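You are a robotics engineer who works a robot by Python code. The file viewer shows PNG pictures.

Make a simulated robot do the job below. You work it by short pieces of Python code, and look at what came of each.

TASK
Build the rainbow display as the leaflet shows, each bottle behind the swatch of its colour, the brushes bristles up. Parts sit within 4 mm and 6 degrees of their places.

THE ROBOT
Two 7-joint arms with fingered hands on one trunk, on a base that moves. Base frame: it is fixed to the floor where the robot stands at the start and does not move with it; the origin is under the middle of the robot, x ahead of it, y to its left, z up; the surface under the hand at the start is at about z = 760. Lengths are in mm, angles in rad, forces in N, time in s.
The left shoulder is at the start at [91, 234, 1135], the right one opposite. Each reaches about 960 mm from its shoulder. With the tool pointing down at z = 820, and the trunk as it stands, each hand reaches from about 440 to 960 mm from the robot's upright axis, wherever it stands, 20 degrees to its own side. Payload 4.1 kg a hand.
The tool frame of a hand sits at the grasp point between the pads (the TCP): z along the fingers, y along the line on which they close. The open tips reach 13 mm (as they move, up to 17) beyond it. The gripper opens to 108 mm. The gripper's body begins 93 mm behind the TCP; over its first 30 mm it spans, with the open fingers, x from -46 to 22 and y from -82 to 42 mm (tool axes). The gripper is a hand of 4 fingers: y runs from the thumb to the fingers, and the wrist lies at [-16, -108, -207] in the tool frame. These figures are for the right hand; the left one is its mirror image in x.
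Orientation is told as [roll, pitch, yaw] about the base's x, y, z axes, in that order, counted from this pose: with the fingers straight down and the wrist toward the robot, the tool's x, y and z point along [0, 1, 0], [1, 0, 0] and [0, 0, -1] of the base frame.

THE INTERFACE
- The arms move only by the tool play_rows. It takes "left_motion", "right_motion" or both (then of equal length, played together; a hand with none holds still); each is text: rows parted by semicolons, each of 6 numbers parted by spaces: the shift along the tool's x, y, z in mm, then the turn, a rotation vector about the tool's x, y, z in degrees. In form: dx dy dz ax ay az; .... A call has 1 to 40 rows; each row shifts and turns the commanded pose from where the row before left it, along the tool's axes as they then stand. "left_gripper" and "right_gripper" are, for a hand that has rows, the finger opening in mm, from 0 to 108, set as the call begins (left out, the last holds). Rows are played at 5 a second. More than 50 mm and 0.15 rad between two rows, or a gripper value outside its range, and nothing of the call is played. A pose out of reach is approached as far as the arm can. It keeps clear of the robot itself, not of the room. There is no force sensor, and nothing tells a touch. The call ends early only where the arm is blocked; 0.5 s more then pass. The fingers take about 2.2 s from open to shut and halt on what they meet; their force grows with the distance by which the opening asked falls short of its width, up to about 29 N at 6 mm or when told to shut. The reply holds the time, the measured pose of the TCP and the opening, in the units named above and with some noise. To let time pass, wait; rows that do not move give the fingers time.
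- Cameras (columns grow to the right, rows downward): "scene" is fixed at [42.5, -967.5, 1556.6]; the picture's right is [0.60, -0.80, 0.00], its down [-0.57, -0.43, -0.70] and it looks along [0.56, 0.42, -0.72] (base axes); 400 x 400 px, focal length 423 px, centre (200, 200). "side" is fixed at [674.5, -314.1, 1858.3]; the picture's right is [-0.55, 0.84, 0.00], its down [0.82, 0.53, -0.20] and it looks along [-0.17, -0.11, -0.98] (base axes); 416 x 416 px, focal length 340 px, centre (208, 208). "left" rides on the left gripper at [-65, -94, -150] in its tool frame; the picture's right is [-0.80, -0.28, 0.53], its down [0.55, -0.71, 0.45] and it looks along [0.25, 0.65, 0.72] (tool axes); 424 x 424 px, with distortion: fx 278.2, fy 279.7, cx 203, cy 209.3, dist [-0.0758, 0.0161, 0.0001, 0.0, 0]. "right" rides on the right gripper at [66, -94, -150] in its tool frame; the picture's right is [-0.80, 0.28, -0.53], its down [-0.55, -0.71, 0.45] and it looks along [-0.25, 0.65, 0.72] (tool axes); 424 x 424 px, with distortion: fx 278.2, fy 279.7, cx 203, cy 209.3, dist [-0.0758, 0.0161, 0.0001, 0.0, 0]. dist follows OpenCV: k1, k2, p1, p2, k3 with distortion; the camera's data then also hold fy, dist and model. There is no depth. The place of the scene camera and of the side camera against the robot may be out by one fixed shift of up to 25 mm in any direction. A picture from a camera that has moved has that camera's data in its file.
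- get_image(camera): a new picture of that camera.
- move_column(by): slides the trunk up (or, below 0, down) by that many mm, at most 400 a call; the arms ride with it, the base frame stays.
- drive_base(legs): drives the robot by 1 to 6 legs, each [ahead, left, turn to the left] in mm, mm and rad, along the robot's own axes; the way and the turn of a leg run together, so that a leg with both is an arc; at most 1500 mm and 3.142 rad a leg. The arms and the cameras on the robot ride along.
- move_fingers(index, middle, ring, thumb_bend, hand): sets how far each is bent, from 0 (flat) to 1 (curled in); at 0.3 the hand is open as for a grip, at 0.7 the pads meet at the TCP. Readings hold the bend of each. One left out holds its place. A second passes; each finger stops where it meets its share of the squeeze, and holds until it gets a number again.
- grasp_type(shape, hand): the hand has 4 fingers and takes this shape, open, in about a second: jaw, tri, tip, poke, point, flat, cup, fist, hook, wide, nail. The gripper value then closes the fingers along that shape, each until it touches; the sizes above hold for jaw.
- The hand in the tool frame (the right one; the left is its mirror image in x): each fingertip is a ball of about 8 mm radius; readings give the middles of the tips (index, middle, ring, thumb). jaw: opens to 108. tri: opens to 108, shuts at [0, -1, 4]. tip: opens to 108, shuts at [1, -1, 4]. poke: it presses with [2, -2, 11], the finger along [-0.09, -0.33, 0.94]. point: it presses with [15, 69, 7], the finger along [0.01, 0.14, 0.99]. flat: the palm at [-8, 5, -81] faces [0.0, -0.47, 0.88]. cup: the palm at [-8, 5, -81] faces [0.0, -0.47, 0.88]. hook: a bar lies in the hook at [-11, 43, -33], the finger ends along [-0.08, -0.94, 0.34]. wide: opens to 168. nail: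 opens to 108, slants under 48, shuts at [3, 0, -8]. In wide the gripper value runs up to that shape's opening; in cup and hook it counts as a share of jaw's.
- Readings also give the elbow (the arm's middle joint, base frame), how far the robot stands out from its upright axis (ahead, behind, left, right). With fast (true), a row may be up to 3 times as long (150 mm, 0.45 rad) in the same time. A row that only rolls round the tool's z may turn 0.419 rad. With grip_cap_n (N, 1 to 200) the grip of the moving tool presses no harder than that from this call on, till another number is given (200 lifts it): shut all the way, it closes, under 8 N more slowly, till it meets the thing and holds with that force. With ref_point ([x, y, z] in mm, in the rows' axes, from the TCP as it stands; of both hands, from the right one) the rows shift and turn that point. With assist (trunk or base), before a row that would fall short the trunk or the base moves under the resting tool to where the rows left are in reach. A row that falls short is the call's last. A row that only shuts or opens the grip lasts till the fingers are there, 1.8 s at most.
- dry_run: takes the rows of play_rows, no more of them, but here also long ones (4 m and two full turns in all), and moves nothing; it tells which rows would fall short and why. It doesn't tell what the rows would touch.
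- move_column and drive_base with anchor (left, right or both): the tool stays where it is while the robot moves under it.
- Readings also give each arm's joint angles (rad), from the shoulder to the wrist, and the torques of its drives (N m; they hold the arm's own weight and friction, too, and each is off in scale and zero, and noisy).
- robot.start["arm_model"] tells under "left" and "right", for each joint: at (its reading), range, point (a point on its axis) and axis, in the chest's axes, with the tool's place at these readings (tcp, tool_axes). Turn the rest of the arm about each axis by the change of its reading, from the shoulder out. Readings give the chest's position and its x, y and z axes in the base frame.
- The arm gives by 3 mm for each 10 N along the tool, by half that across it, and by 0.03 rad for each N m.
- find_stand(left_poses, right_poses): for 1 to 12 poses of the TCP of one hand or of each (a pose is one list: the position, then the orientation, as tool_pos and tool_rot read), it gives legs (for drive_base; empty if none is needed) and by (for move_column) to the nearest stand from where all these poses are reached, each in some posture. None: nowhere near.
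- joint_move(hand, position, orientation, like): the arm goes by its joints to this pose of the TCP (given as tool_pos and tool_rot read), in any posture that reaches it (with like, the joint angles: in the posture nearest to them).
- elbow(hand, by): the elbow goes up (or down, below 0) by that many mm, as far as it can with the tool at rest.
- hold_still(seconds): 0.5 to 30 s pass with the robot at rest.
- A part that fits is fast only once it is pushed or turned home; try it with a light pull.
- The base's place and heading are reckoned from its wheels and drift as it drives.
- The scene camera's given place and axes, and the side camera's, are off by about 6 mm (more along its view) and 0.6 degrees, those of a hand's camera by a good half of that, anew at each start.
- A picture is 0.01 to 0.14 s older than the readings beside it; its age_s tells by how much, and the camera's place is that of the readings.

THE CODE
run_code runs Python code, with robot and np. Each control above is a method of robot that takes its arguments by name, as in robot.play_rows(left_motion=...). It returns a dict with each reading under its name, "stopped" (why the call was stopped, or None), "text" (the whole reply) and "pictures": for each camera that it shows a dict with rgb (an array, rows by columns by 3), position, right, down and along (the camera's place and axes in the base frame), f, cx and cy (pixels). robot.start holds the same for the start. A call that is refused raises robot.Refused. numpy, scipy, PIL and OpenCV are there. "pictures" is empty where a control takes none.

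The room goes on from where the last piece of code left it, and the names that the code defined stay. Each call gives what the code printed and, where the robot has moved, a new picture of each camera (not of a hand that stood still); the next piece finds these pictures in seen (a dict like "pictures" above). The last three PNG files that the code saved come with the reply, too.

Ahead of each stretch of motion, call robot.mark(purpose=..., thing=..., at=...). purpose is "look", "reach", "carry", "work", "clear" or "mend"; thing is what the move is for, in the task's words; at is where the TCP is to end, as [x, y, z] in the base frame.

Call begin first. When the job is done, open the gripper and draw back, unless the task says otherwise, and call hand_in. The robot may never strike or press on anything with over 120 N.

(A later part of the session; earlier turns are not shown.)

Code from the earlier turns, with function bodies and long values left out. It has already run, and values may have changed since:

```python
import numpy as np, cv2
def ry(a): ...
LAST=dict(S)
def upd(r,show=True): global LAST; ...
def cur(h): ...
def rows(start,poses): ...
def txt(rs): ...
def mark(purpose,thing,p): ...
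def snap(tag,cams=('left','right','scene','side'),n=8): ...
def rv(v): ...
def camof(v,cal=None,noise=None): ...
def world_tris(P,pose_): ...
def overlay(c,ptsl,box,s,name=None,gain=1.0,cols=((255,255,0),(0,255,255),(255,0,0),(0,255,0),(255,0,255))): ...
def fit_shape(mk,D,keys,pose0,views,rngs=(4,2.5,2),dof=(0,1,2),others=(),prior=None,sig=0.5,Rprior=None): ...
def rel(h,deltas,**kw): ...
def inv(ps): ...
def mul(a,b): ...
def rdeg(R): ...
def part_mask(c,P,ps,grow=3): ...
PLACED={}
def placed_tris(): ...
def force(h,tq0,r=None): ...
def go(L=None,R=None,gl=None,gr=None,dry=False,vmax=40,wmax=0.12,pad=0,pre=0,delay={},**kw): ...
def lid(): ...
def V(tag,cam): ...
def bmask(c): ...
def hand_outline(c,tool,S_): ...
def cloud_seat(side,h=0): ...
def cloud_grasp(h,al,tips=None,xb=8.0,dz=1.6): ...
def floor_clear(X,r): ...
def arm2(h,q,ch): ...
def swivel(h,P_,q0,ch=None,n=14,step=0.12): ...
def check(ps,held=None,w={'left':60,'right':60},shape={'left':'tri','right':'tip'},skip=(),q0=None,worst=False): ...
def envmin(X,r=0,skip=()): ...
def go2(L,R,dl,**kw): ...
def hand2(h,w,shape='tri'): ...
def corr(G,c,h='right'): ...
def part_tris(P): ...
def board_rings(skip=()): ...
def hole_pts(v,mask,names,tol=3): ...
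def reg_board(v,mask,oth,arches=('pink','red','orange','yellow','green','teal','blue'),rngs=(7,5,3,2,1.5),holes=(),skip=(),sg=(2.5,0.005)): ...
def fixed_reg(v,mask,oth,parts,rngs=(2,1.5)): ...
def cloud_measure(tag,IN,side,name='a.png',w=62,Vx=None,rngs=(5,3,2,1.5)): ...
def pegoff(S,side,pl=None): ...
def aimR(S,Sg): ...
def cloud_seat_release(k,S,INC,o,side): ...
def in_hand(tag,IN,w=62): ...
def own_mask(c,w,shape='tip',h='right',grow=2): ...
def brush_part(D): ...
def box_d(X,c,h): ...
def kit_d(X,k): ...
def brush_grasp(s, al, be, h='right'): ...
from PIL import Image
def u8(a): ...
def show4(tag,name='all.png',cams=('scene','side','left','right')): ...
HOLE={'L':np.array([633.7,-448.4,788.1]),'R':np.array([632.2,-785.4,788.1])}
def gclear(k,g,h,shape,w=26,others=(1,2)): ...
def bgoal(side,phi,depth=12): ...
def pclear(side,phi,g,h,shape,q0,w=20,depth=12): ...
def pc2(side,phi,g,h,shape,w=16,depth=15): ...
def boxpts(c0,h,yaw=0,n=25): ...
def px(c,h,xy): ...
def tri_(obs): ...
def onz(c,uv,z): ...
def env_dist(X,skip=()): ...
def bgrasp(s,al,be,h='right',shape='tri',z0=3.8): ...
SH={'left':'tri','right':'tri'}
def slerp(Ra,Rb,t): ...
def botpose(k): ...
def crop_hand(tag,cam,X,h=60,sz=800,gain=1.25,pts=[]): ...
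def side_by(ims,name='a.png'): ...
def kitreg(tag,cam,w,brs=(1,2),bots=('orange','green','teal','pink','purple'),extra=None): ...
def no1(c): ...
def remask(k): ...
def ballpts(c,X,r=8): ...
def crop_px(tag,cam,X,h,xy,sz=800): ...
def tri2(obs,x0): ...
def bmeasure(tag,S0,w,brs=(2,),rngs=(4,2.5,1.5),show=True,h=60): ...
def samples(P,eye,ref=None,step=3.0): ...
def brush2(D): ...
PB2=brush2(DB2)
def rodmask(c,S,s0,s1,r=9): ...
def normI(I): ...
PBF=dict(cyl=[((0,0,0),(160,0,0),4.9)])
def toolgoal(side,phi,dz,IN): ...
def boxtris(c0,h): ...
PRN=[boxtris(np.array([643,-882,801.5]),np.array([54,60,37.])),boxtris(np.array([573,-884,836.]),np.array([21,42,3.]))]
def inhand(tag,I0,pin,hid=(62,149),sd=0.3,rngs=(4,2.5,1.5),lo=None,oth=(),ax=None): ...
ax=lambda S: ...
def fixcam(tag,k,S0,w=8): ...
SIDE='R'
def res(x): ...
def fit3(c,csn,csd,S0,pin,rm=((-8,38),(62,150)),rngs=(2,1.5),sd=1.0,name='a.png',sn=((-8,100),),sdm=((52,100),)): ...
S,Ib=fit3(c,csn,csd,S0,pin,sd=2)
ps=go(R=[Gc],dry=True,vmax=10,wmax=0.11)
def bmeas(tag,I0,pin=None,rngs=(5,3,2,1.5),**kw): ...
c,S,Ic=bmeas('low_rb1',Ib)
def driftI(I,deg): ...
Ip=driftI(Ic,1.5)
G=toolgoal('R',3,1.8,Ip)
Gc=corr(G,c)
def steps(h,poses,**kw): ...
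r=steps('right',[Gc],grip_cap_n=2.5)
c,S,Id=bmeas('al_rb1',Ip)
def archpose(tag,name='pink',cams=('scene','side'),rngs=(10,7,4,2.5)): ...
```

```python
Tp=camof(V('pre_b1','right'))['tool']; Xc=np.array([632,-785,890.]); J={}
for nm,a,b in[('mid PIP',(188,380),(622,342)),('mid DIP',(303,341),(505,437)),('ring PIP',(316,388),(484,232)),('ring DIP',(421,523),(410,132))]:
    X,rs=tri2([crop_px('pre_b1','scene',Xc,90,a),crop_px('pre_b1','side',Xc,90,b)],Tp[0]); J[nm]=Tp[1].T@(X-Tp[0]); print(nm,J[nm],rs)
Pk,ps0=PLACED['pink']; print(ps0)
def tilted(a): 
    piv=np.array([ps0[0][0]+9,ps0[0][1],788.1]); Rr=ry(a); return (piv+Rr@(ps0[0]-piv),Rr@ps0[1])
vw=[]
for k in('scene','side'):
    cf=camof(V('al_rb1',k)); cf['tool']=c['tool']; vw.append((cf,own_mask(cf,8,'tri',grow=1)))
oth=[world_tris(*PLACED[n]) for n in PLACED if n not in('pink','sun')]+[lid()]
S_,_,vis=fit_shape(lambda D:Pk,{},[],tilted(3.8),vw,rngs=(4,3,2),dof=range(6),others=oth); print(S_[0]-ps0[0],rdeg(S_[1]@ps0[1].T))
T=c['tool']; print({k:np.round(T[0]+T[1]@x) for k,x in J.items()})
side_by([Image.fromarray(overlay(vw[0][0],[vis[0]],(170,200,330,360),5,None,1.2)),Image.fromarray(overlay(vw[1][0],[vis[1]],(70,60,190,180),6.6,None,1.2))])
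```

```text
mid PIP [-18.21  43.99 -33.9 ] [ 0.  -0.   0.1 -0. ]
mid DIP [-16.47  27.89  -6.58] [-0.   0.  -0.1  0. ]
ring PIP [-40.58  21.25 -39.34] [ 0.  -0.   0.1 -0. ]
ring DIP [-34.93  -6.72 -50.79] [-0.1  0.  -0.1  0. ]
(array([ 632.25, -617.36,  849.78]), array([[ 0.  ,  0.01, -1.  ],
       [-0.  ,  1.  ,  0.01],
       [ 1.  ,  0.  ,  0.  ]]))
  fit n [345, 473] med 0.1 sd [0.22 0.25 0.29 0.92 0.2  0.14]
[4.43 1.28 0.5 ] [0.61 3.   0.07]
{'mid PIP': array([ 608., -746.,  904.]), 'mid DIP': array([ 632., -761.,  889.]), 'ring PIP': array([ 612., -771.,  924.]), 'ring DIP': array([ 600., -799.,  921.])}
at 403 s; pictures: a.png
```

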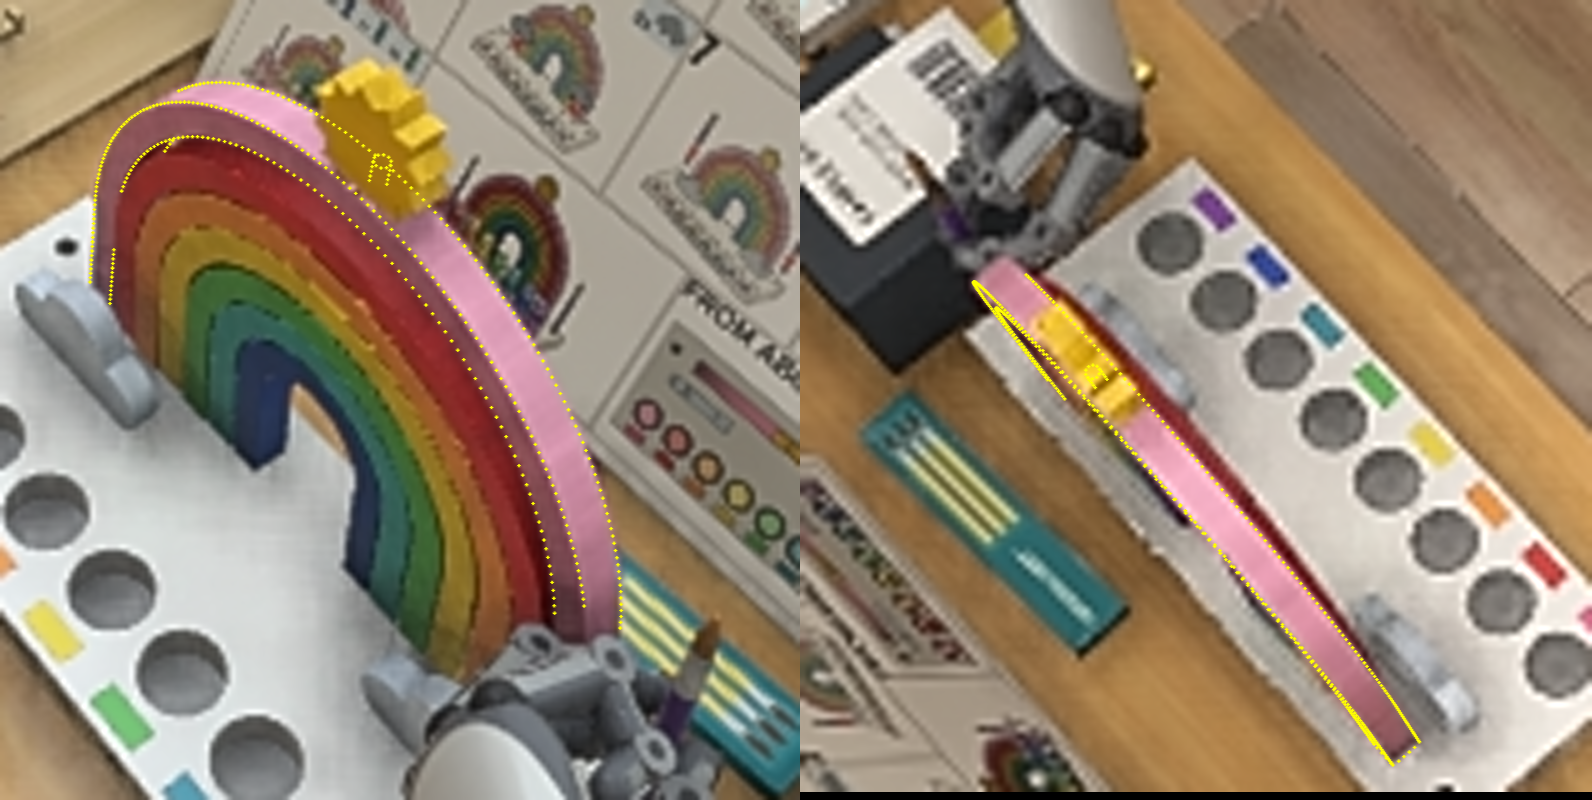

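```python
_hand2=hand2
def hand2(h,w,shape='tri'):
    P_,r_=_hand2(h,w,shape)
    if shape=='tri':
        s=1 if h=='right' else -1; k=w/108; y=8+w/2
        pts=[(np.array([-9.5,y+17-19*k,-6.6-6*k]),8.5),(np.array([-10.5,y+33-32*k,-34-6*k]),9.5),(np.array([-12,32,-78.]),12)]
        for (a,ra),(b,rb) in zip(pts[:-1],pts[1:]):
            for t in np.linspace(0,1,8): P_=np.vstack([P_,(a+(b-a)*t)*[s,1,1]]); r_=np.r_[r_,ra+(rb-ra)*t]
    return P_,r_
def fixcam(tag,k,S0,w=8):
    Vx=V(tag,k); cf=camof(Vx); cf['tool']=camof(V(tag,'right'))['tool']; mf=own_mask(cf,w,'tri',grow=0)
    return fixed_reg(Vx,mf|part_mask(cf,PBF,S0,2),placed_tris()+PRN,[board_rings(),PLACED['cloud2'],PLACED['green']])
def bmeas(tag,I0,pin=None,rngs=(5,3,2,1.5),new=True,**kw):
    if new: snap(tag)
    v=V(tag,'right'); v['noise']=np.zeros(6); c=camof(v); mk=own_mask(c,8,'tri')|part_mask(c,PBF,mul(c['tool'],I0),4)
    reg_board(v,mk,placed_tris()+PRN,arches=('orange','yellow','green','teal','blue','cloud1','cloud2'),holes=['b'+SIDE]); c=camof(v); print('  true-reading',c['tool'][0]-cur('right')[0])
    pin=I0[0]-I0[1][:,0]*I0[0][0]/I0[1][0,0] if pin is None else pin
    I,_=inhand(tag,I0,pin,hid=(60,151),rngs=rngs,oth=placed_tris()+PRN+[lid()],ax=2); S0=mul(c['tool'],I)
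    csn=fixcam(tag,'scene',S0); csd=fixcam(tag,'side',S0); csn['wt']=csd['wt']=0.7
    S,I=fit3(c,csn,csd,S0,pin,rm=((60,151),),**kw); return c,S,I
c,S,Id=bmeas('al_rb1',Id,new=False,sn=((-8,100),),sdm=((-8,100),))
def leangoal(side,phi,dz,IN,lean=0,ldir=237,off=(0,0)):
    p,R=bgoal(side,phi,-dz); a=np.radians(ldir); Rl=rv(np.radians(lean)*np.array([-np.sin(a),np.cos(a),0])); return mul((p+[off[0],off[1],0],Rl@R),inv(IN))
def hclear(G,w=6):
    So,ro=hand2('right',w,'tri'); X=So@G[1].T+G[0]; d=env_dist(X); return {k:round((d[k]-ro).min(),1) for k in('p_pink','p_cloud1','p_cloud2','printer')}
print('now',hclear(c['tool']))
for phi,dz,le in[(6,2,5.5),(6,-3,5.5),(15,-6,4),(25,-10,2),(30,-15,1),(35,-15,0)]: print(phi,dz,le,hclear(leangoal('R',phi,dz,Id,le)))
```

```text
reg right 1027 0 [ 3.06 -2.64  0.43] [ 0.23 -0.07 -0.02] res 0.06 holes 
  true-reading [ 3.06 -2.64  0.43]
  fit n [58] med 0.07 sd [2.06 1.23 0.83 1.56 2.63 2.  ]
  in hand: end [69.91 -3.82 37.69] dir [-0.89  0.06 -0.45] at x=0 [0.   0.6  1.93]
  shift scene [0.05 0.04]
  shift side [-0.01  0.01]
  fit n [57, 36, 49] med 0.16 sd [0.97 0.59 0.4  0.56 0.92 2.  ]
  fit n [56, 46, 51] med 0.13 sd [0.8  0.48 0.33 0.37 0.6  2.  ]
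  in hand: end [69.95 -5.44 34.42] dir [-0.9   0.08 -0.42] at x=0 [0.   0.68 2.04] al 24.75050075434833
  end rel hole [0.33 0.1  2.51] tilt u,v [ 0.28 -0.75]
now {'p_pink': -2.3, 'p_cloud1': 36.4, 'p_cloud2': 210.7, 'printer': 29.2}
6 2 5.5 {'p_pink': 6.5, 'p_cloud1': 39.0, 'p_cloud2': 218.8, 'printer': 23.6}
6 -3 5.5 {'p_pink': 5.5, 'p_cloud1': 35.4, 'p_cloud2': 216.8, 'printer': 18.7}
15 -6 4 {'p_pink': 5.1, 'p_cloud1': 33.7, 'p_cloud2': 218.3, 'printer': 16.5}
25 -10 2 {'p_pink': 4.5, 'p_cloud1': 31.4, 'p_cloud2': 220.1, 'printer': 13.8}
30 -15 1 {'p_pink': 5.0, 'p_cloud1': 27.2, 'p_cloud2': 218.8, 'printer': 9.6}
35 -15 0 {'p_pink': 5.5, 'p_cloud1': 27.2, 'p_cloud2': 218.8, 'printer': 10.2}
at 403 s; pictures: a.png
```

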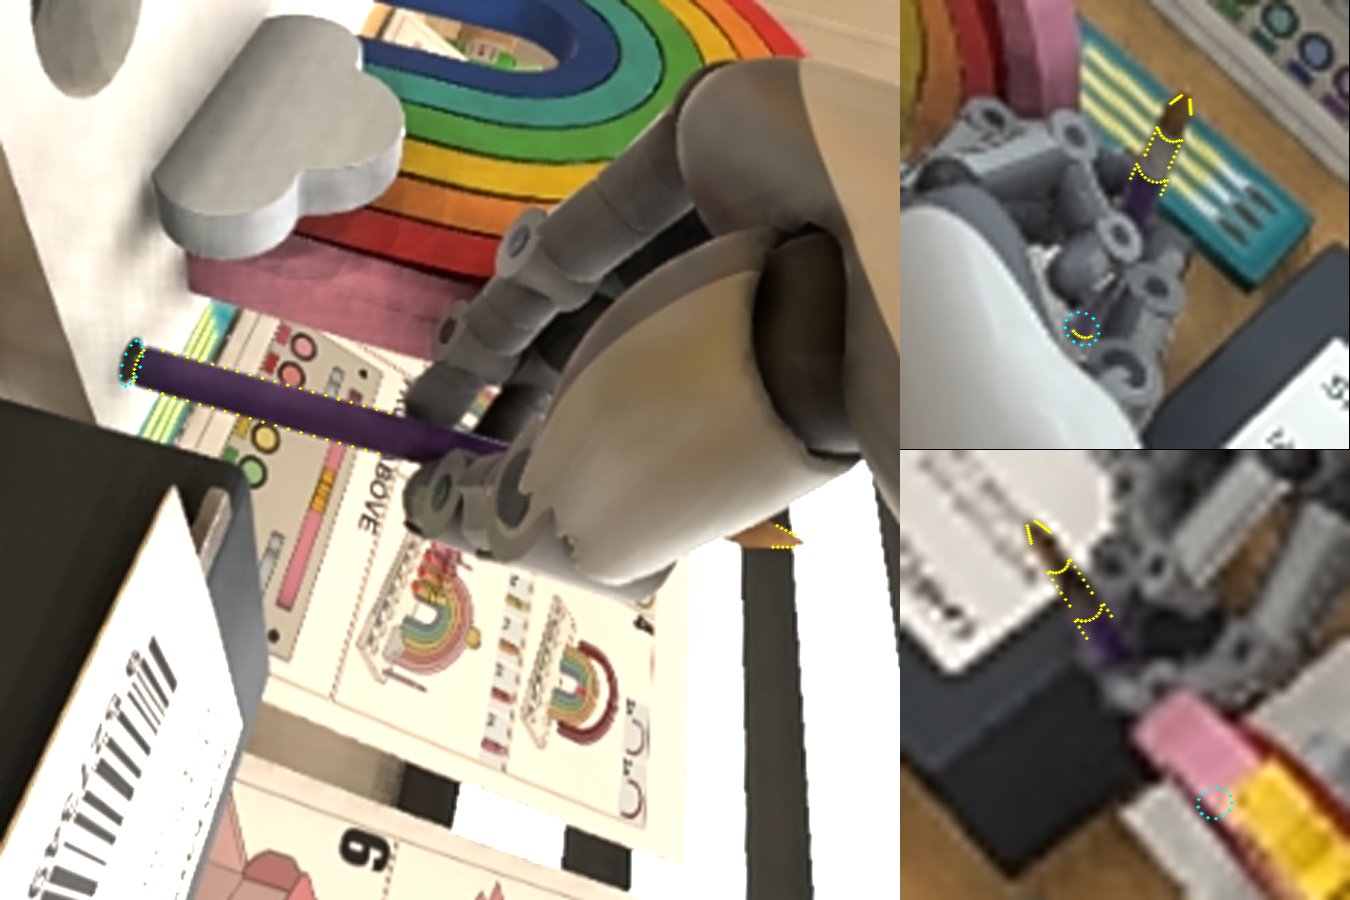

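```python
G=leangoal('R',6,2.0,driftI(Id,0.8),5); Gc=corr(G,c); print(Gc[0]-cur('right')[0],rdeg(Gc[1]@cur('right')[1].T))
mark('mend','brush',G[0])
r=steps('right',[Gc])
c,S,Ie=bmeas('al2_rb1',Id)
archpose('al2_rb1',rngs=(5,3,2));
```

```text
[-4.48 -5.04 -0.9 ] [ 3.34 -2.34  3.27]
right at [ 623.86 -788.74  867.93] w 5.4 tips [[9.0, 9.4, 5.1], [-8.5, 10.3, 3.9], [-26.4, -6.8, -65.3], [0.0, -13.0, 2.5]] t 403.5 None
  reg right 1045 0 [ 2.76 -2.66 -0.24] [ 0.13 -0.03 -0.  ] res 0.06 holes 
  true-reading [ 2.76 -2.65 -0.24]
  fit n [42] med 0.07 sd [2.32 1.59 1.08 1.96 2.88 1.99]
  in hand: end [70.97 -6.78 36.97] dir [-0.89  0.1  -0.44] at x=0 [0.  0.9 2. ]
  shift scene [0.06 0.03]
  shift side [ 0.01 -0.  ]
  fit n [53, 41, 60] med 0.2 sd [0.86 0.59 0.31 0.53 0.77 1.99]
  fit n [52, 43, 52] med 0.13 sd [0.59 0.41 0.23 0.37 0.51 2.  ]
  in hand: end [71.57 -8.66 33.43] dir [-0.91  0.12 -0.4 ] at x=0 [0.   0.61 1.5 ] al 23.871531703286724
  end rel hole [-2.42 -2.38  0.34] tilt u,v [-1.42 -1.9 ]
  fit n [272, 306] med 0.19 sd [0.4  0.45 0.43 0.52 0.32 0.2 ]
al2_rb1 pink [ 2.81  0.84 -1.22] [ 0.06 -0.25 -0.61]
at 404 s; pictures: scene, right, side, a.png
```

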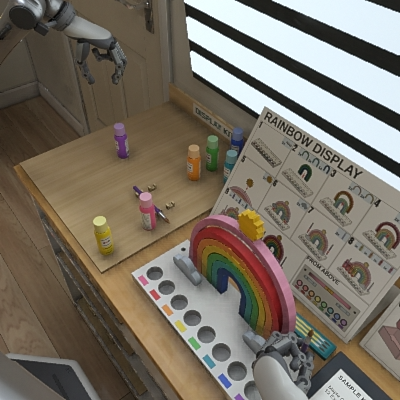

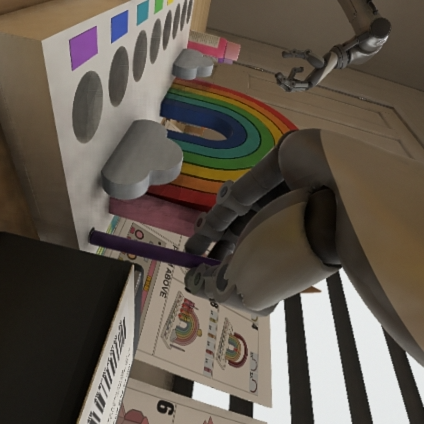

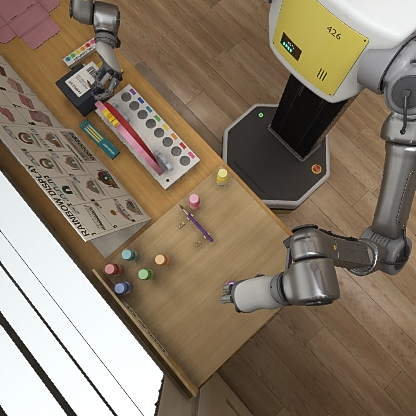

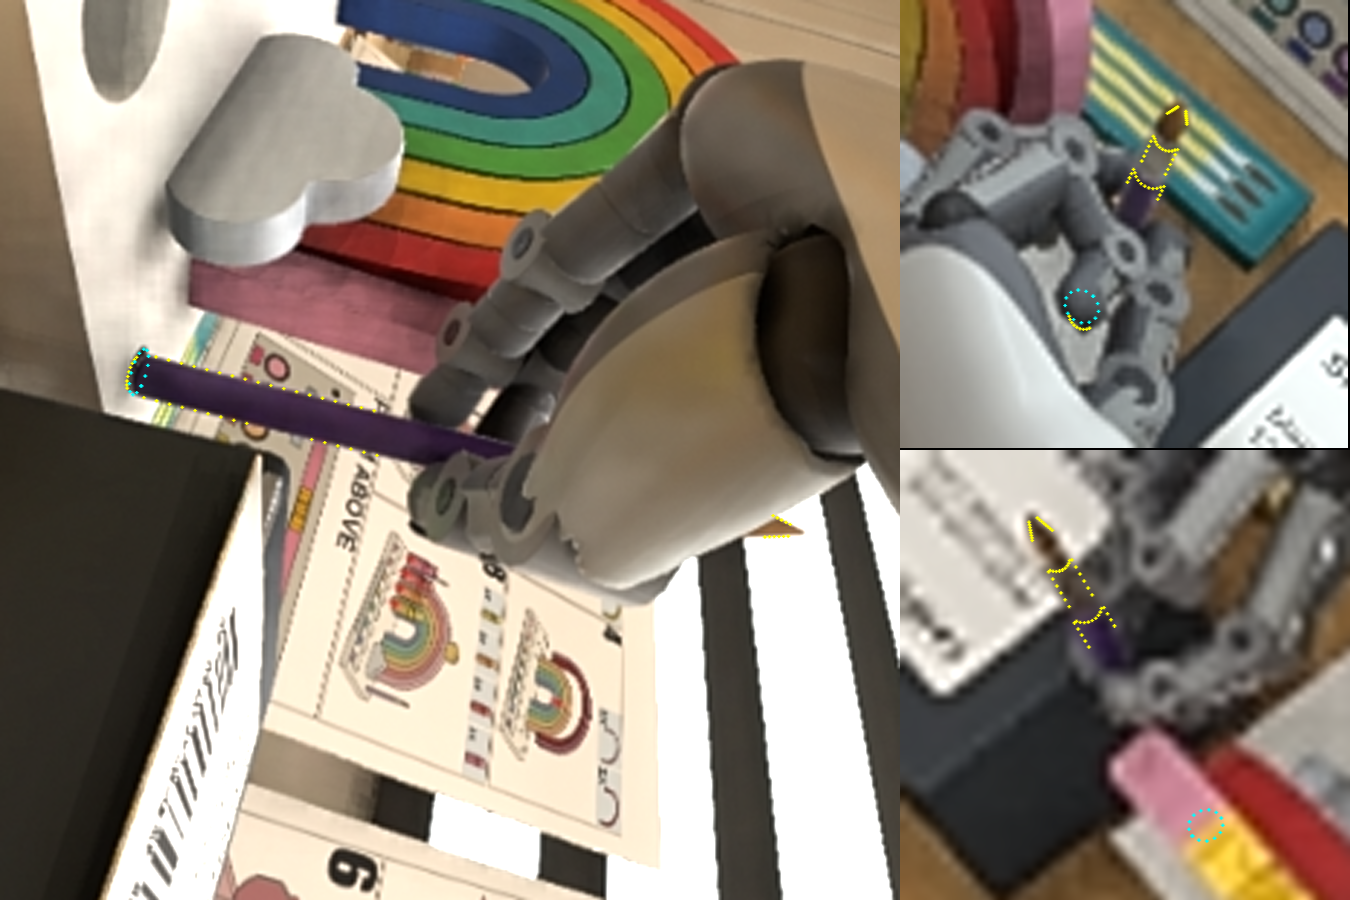

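```python
snap('chk_pink2')
for k in('scene','side'):
    row=[crop_hand(tag,k,np.array([632,-650,920.]),190,sz=600,gain=1.15) for tag in('al_rb1','al2_rb1','chk_pink2')]
    side_by(row,'a.png' if k=='scene' else 'b.png')
def pinkpose(tag,a0,rngs=(5,3,2),show=None):
    vw=[]
    for k in('scene','side'):
        cf=camof(V(tag,k)); cf['tool']=camof(V(tag,'right'))['tool']; vw.append((cf,own_mask(cf,8,'tri',grow=1)))
    oth=[world_tris(*PLACED[n]) for n in PLACED if n not in('pink','sun')]+[lid()]
    S_,_,vis=fit_shape(lambda D:Pk,{},[],tilted(a0),vw,rngs=rngs,dof=range(6),others=oth); print(tag,a0,S_[0]-ps0[0],rdeg(S_[1]@ps0[1].T))
    if show: side_by([Image.fromarray(overlay(vw[0][0],[vis[0]],(170,195,330,355),5,None,1.2)),Image.fromarray(overlay(vw[1][0],[vis[1]],(70,70,190,190),6.6,None,1.2))],show)
    return S_
for tag in('al2_rb1','chk_pink2'):
    for a0 in(5,7,9): Sp=pinkpose(tag,a0)
Sp=pinkpose('chk_pink2',7,show='c.png')
```

```text
fit n [353, 273] med 0.07 sd [0.36 0.3  0.3  0.73 0.29 0.18]
al2_rb1 5 [7.24 0.92 1.06] [-0.36  5.61  0.07]
  fit n [353, 274] med 0.07 sd [0.36 0.3  0.3  0.91 0.29 0.2 ]
al2_rb1 7 [7.15 0.86 1.18] [-0.23  5.66  0.04]
  fit n [205, 216] med 0.21 sd [0.41 0.33 0.44 0.48 0.37 0.29]
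al2_rb1 9 [6.11 0.55 0.66] [-0.   11.18 -0.49]
  fit n [352, 278] med 0.07 sd [0.35 0.3  0.3  0.74 0.28 0.18]
chk_pink2 5 [7.2  0.89 1.1 ] [-0.37  5.63  0.05]
  fit n [352, 279] med 0.07 sd [0.35 0.3  0.3  0.97 0.28 0.2 ]
chk_pink2 7 [7.1  0.82 1.25] [-0.22  5.67  0.02]
  fit n [212, 231] med 0.22 sd [0.36 0.31 0.42 0.45 0.34 0.25]
chk_pink2 9 [5.59 0.44 0.95] [-0.07 11.37 -0.75]
  fit n [352, 279] med 0.07 sd [0.35 0.3  0.3  0.97 0.28 0.2 ]
chk_pink2 7 [7.1  0.82 1.25] [-0.22  5.67  0.02]
at 404 s; pictures: a.png, b.png, c.png
```

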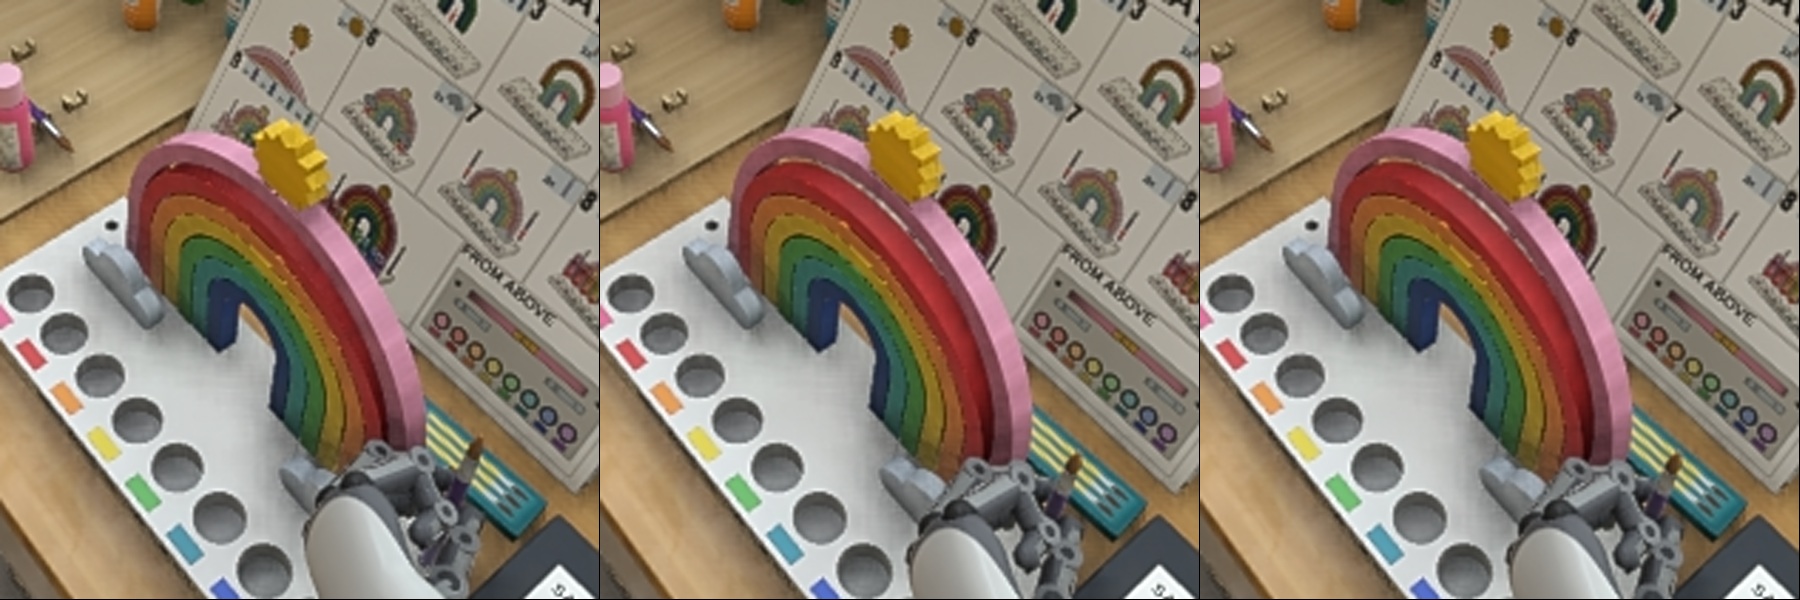

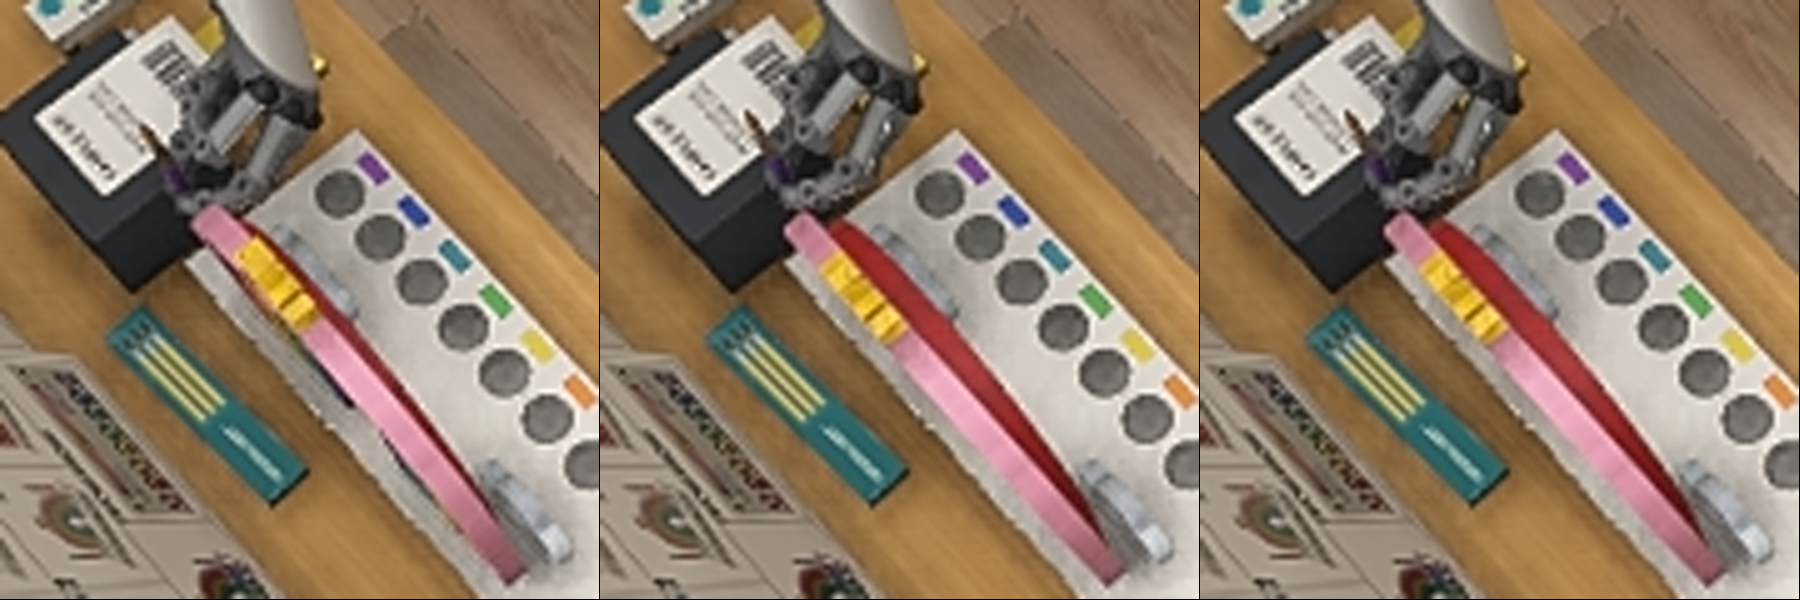

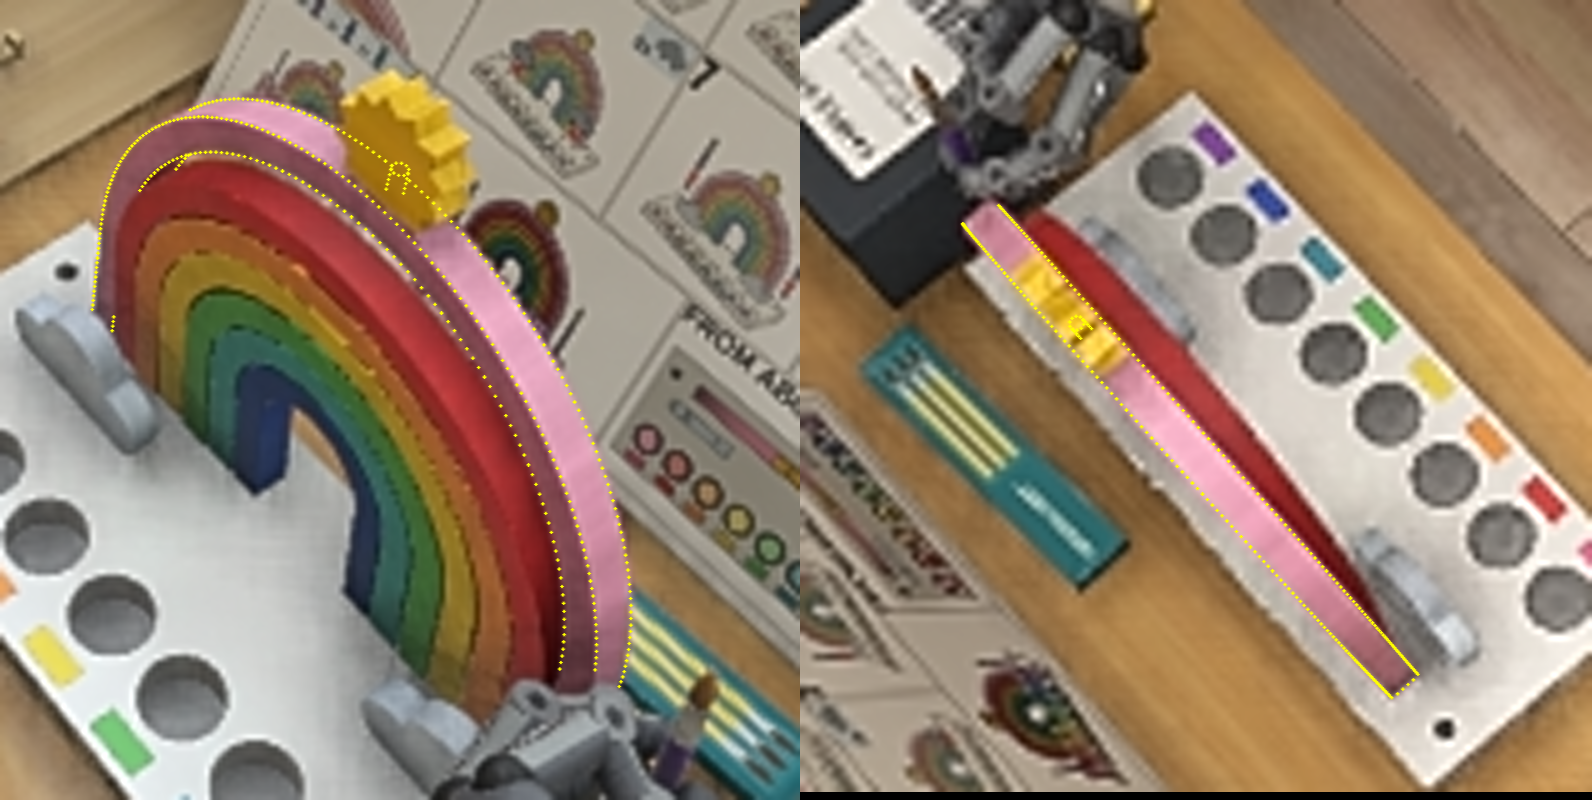

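```python
ims=[]
a=np.linspace(0,6.28,30)
for tag in('low_rb1','al_rb1','al2_rb1'):
    ims.append(crop_hand(tag,'right',HOLE['R']+[0,0,4],16,sz=600,gain=2.2,pts=[HOLE['R']+5.5*np.c_[np.cos(a),np.sin(a),a*0]]))
side_by(ims)
side_by([crop_hand(tag,'right',HOLE['R']+[0,0,4],16,sz=600,gain=3.2) for tag in('low_rb1','al_rb1','al2_rb1')],'b.png')
side_by([crop_hand(tag,'scene',HOLE['R']+[0,0,40],50,sz=600,gain=1.6,pts=[HOLE['R']+5.5*np.c_[np.cos(a),np.sin(a),a*0][::3]]) for tag in('low_rb1','al_rb1','al2_rb1')],'c.png')
print(force('right',np.array(V('al_rb1','right').get('tq',LAST['right_joint torques']))))
```

```text
[-0. -0. -0.]
at 404 s; pictures: a.png, b.png, c.png
```

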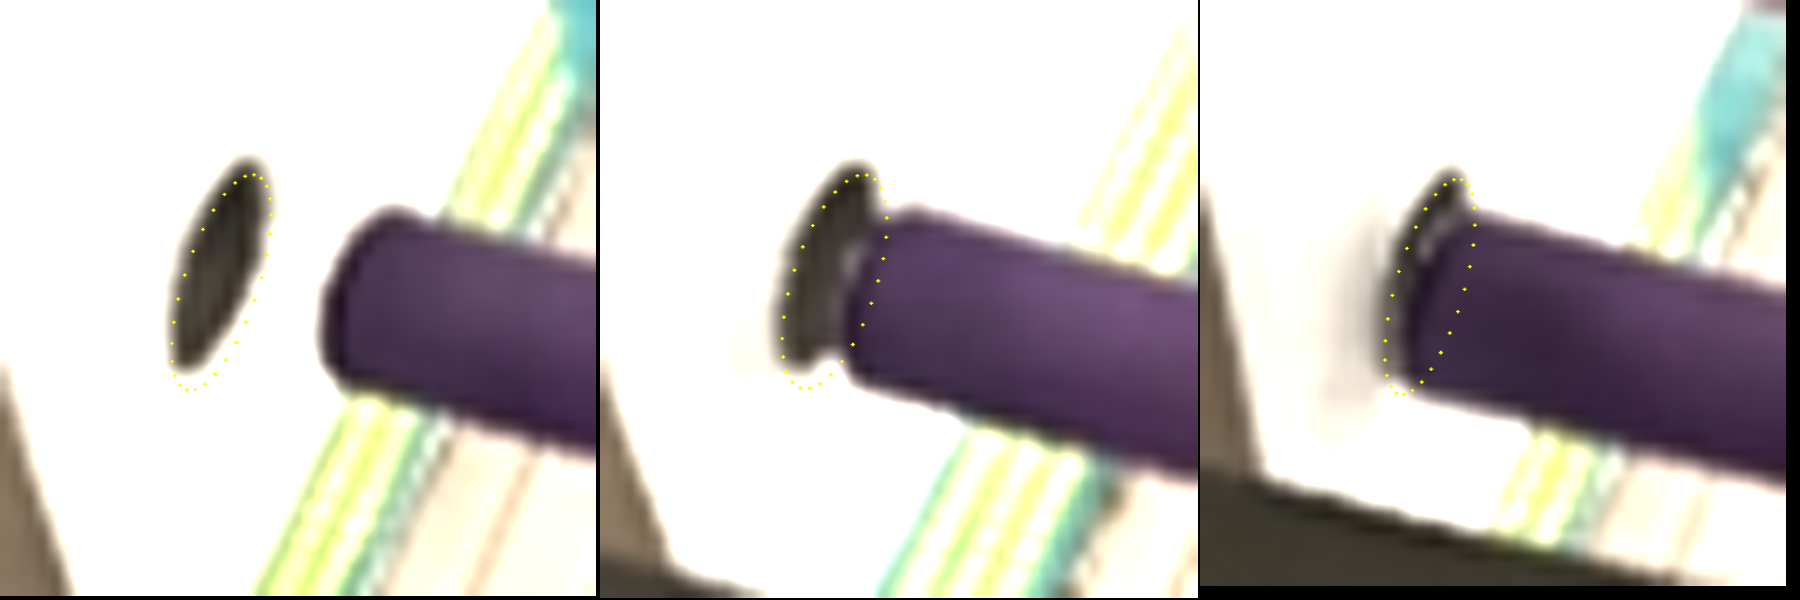

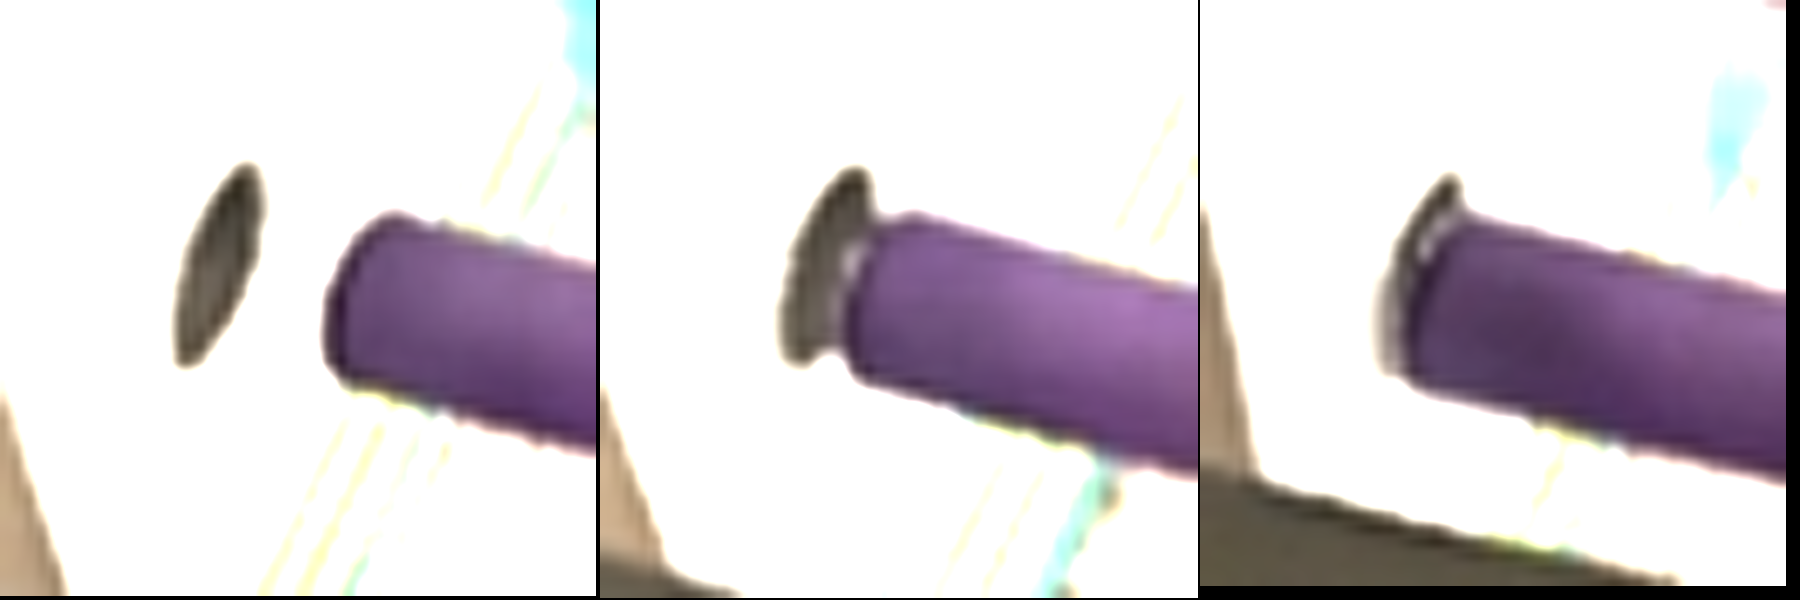

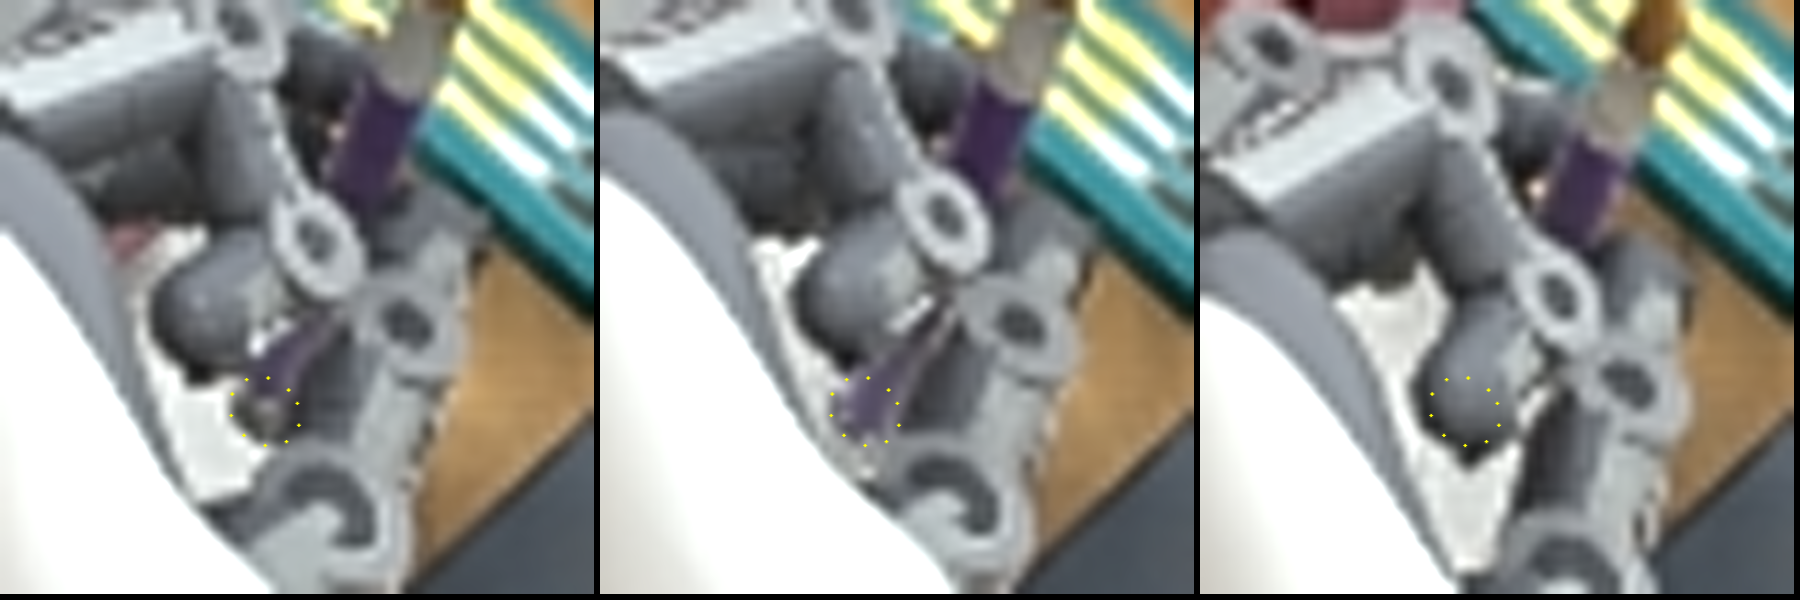

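```python
def holeoff(tag):
    c=camof(V(tag,'right')); P=dict(rings=[(0,0,5.5)],cyl=[]); S_,_,vis=fit_shape(lambda D:dict(rings=[(0,0,D['r'])],cyl=[]),{'r':5.5},['r'],(HOLE[SIDE].copy(),np.eye(3)),[(c,None)],rngs=(2.5,1.5,1.2),dof=(0,1)); print(tag,S_[0]-HOLE[SIDE],_); return S_[0]
for tag in('low_rb1','pre_c1','done_c1'): holeoff(tag)
def fitv(tag,I0,pin,sdp=0.4,cams=(1,1),endw=False,rngs=(2,1.5)):
    c=camof(V(tag,'right')); T=c['tool']; S0=mul(T,I0); X0=T[0]+T[1]@pin
    csn=fixcam(tag,'scene',S0); csd=fixcam(tag,'side',S0); csn['wt']=cams[0]; csd['wt']=cams[1]
    def pr(ps):
        d=X0-ps[0]; s=d@ps[1][:,0]; d=d-ps[1][:,0]*s; return np.r_[d/sdp,(ps[1][:,1]@S0[1][:,2])*50,(s-77.5)/0.7]
    S=S0
    for rg in rngs:
        vw=[(cc,np.any([rodmask(cc,S,a,b) for a,b in mm],0)) for cc,mm in[(c,((60,151),) if endw else((-8,5),(60,151))),(csn,((-8,103),)),(csd,((-8,103),))]]
        S,_,vis=fit_shape(lambda D:PB2,{},[],S,vw,rngs=(rg,),dof=range(6),prior=pr,sig=0.35,others=placed_tris()+PRN)
    I=mul(inv(T),S); print(tag,cams,'end',I[0],'at x=0',I[0]-I[1][:,0]*I[0][0]/I[1][0,0],'rel hole',S[0]-HOLE[SIDE],'tilt',np.degrees(S[1][:2,0])); return S,normI(I)
import io,contextlib
def quiet(f,*a,**k):
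    b=io.StringIO()
    with contextlib.redirect_stdout(b): r=f(*a,**k)
    print(b.getvalue().strip().split('\n')[-1]); return r
for tag,I0 in[('low_rb1',Ic),('al_rb1',Id),('al2_rb1',Ie)]:
    for cams in[(1,1),(1,.01),(.01,1)]: quiet(fitv,tag,I0,np.array([0,0.5,2.0]),cams=cams,endw=tag=='low_rb1')
```

```text
fit n [14] med 0.04 sd [0.28 0.21 0.15]
low_rb1 [-1.41  0.02  0.  ] {'r': 5.348426919523715}
  fit n [14] med 0.05 sd [0.28 0.17 0.14]
pre_c1 [-1.58  0.29  0.  ] {'r': 5.330036465709597}
  fit n [14] med 0.02 sd [0.35 0.19 0.17]
done_c1 [-1.2  0.3  0. ] {'r': 5.314663598672248}
low_rb1 (1, 1) end [70.87 -7.04 33.09] at x=0 [0.   0.4  2.19] rel hole [3.29 3.25 5.25] tilt [-2.2  -1.89]
low_rb1 (1, 0.01) end [70.88 -7.04 33.11] at x=0 [0.   0.5  2.38] rel hole [3.31 3.26 5.23] tilt [-2.08 -1.82]
low_rb1 (0.01, 1) end [70.87 -6.91 33.42] at x=0 [-0.    0.5   2.29] rel hole [3.6  3.4  5.14] tilt [-2.35 -1.92]
al_rb1 (1, 1) end [69.39 -5.48 34.1 ] at x=0 [0.   0.78 2.25] rel hole [ 0.29 -0.    3.15] tilt [ 0.45 -0.6 ]
al_rb1 (1, 0.01) end [69.39 -5.56 33.94] at x=0 [0.   0.75 2.2 ] rel hole [ 0.14 -0.09  3.21] tilt [ 0.52 -0.56]
al_rb1 (0.01, 1) end [69.47 -5.39 34.31] at x=0 [0.   0.75 2.24] rel hole [0.43 0.11 3.  ] tilt [ 0.33 -0.71]
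al2_rb1 (1, 1) end [70.53 -8.85 32.5 ] at x=0 [0.   0.85 1.93] rel hole [-2.85 -2.8   1.61] tilt [-0.85 -1.4 ]
al2_rb1 (1, 0.01) end [70.65 -9.02 32.23] at x=0 [0.   0.81 1.89] rel hole [-3.14 -2.99  1.58] tilt [-0.66 -1.29]
al2_rb1 (0.01, 1) end [70.46 -8.23 33.71] at x=0 [0.   0.97 2.23] rel hole [-1.76 -2.04  1.31] tilt [-1.46 -1.84]
at 404 s; pictures: none, as the robot has not moved
```

```python
tq0=np.array(LAST['right_joint torques']); Ie=quiet(fitv,'al2_rb1',Ie,np.array([0,0.5,2.0]))[1]
mark('carry','brush',cur('right')[0]+[1.6,2.9,-17])
r=rel('right',[(1.6,2.9,0),(0,0,-2.3),(0,0,-2.7)]); print(force('right',tq0))
def breg(tag,I0):
    snap(tag); v=V(tag,'right'); v['noise']=np.zeros(6); c=camof(v); mk=own_mask(c,8,'tri')|part_mask(c,PBF,mul(c['tool'],I0),4)
    reg_board(v,mk,placed_tris()+PRN,arches=('orange','yellow','green','teal','blue','cloud1','cloud2')); c=camof(v); print('  true-reading',c['tool'][0]-cur('right')[0],c['tool'][0]); return c
c=breg('ins_rb1',Ie); S,If=quiet(fitv,'ins_rb1',Ie,np.array([0,0.5,2.0]),rngs=(4,2.5,1.5))
ring=HOLE['R']+[-.9,.3,0]+5.5*np.c_[np.cos(a),np.sin(a),a*0]
side_by([crop_hand('ins_rb1','right',HOLE['R']+[0,0,4],16,sz=700,gain=1.6,pts=[ring]),crop_hand('ins_rb1','right',HOLE['R']+[0,0,70],100,sz=700,gain=1.6,pts=[ax(S)])])
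```

```text
al2_rb1 (1, 1) end [70.53 -8.85 32.5 ] at x=0 [0.   0.85 1.93] rel hole [-2.85 -2.8   1.61] tilt [-0.85 -1.4 ]
right at [ 625.1  -785.89  862.92] w 5.8 tips [[10.6, 9.0, 4.1], [-8.5, 10.3, 3.9], [-26.4, -6.8, -65.3], [0.0, -13.0, 2.5]] tq [15.12, 9.4, 5.94, -1.28, 1.14, -0.85, -0.09] t 404.8
[ 1.04  0.94 -1.12]
  reg right 994 0 [ 3.45 -2.4  -0.78] [0.23 0.05 0.01] res 0.06 holes 
  true-reading [ 3.46 -2.39 -0.78] [ 628.56 -788.29  862.14]
ins_rb1 (1, 1) end [70.25 -9.06 32.35] at x=0 [0.   0.95 1.55] rel hole [-0.82 -0.2  -3.74] tilt [-1.09 -1.15]
at 405 s; pictures: scene, right, side, a.png
```

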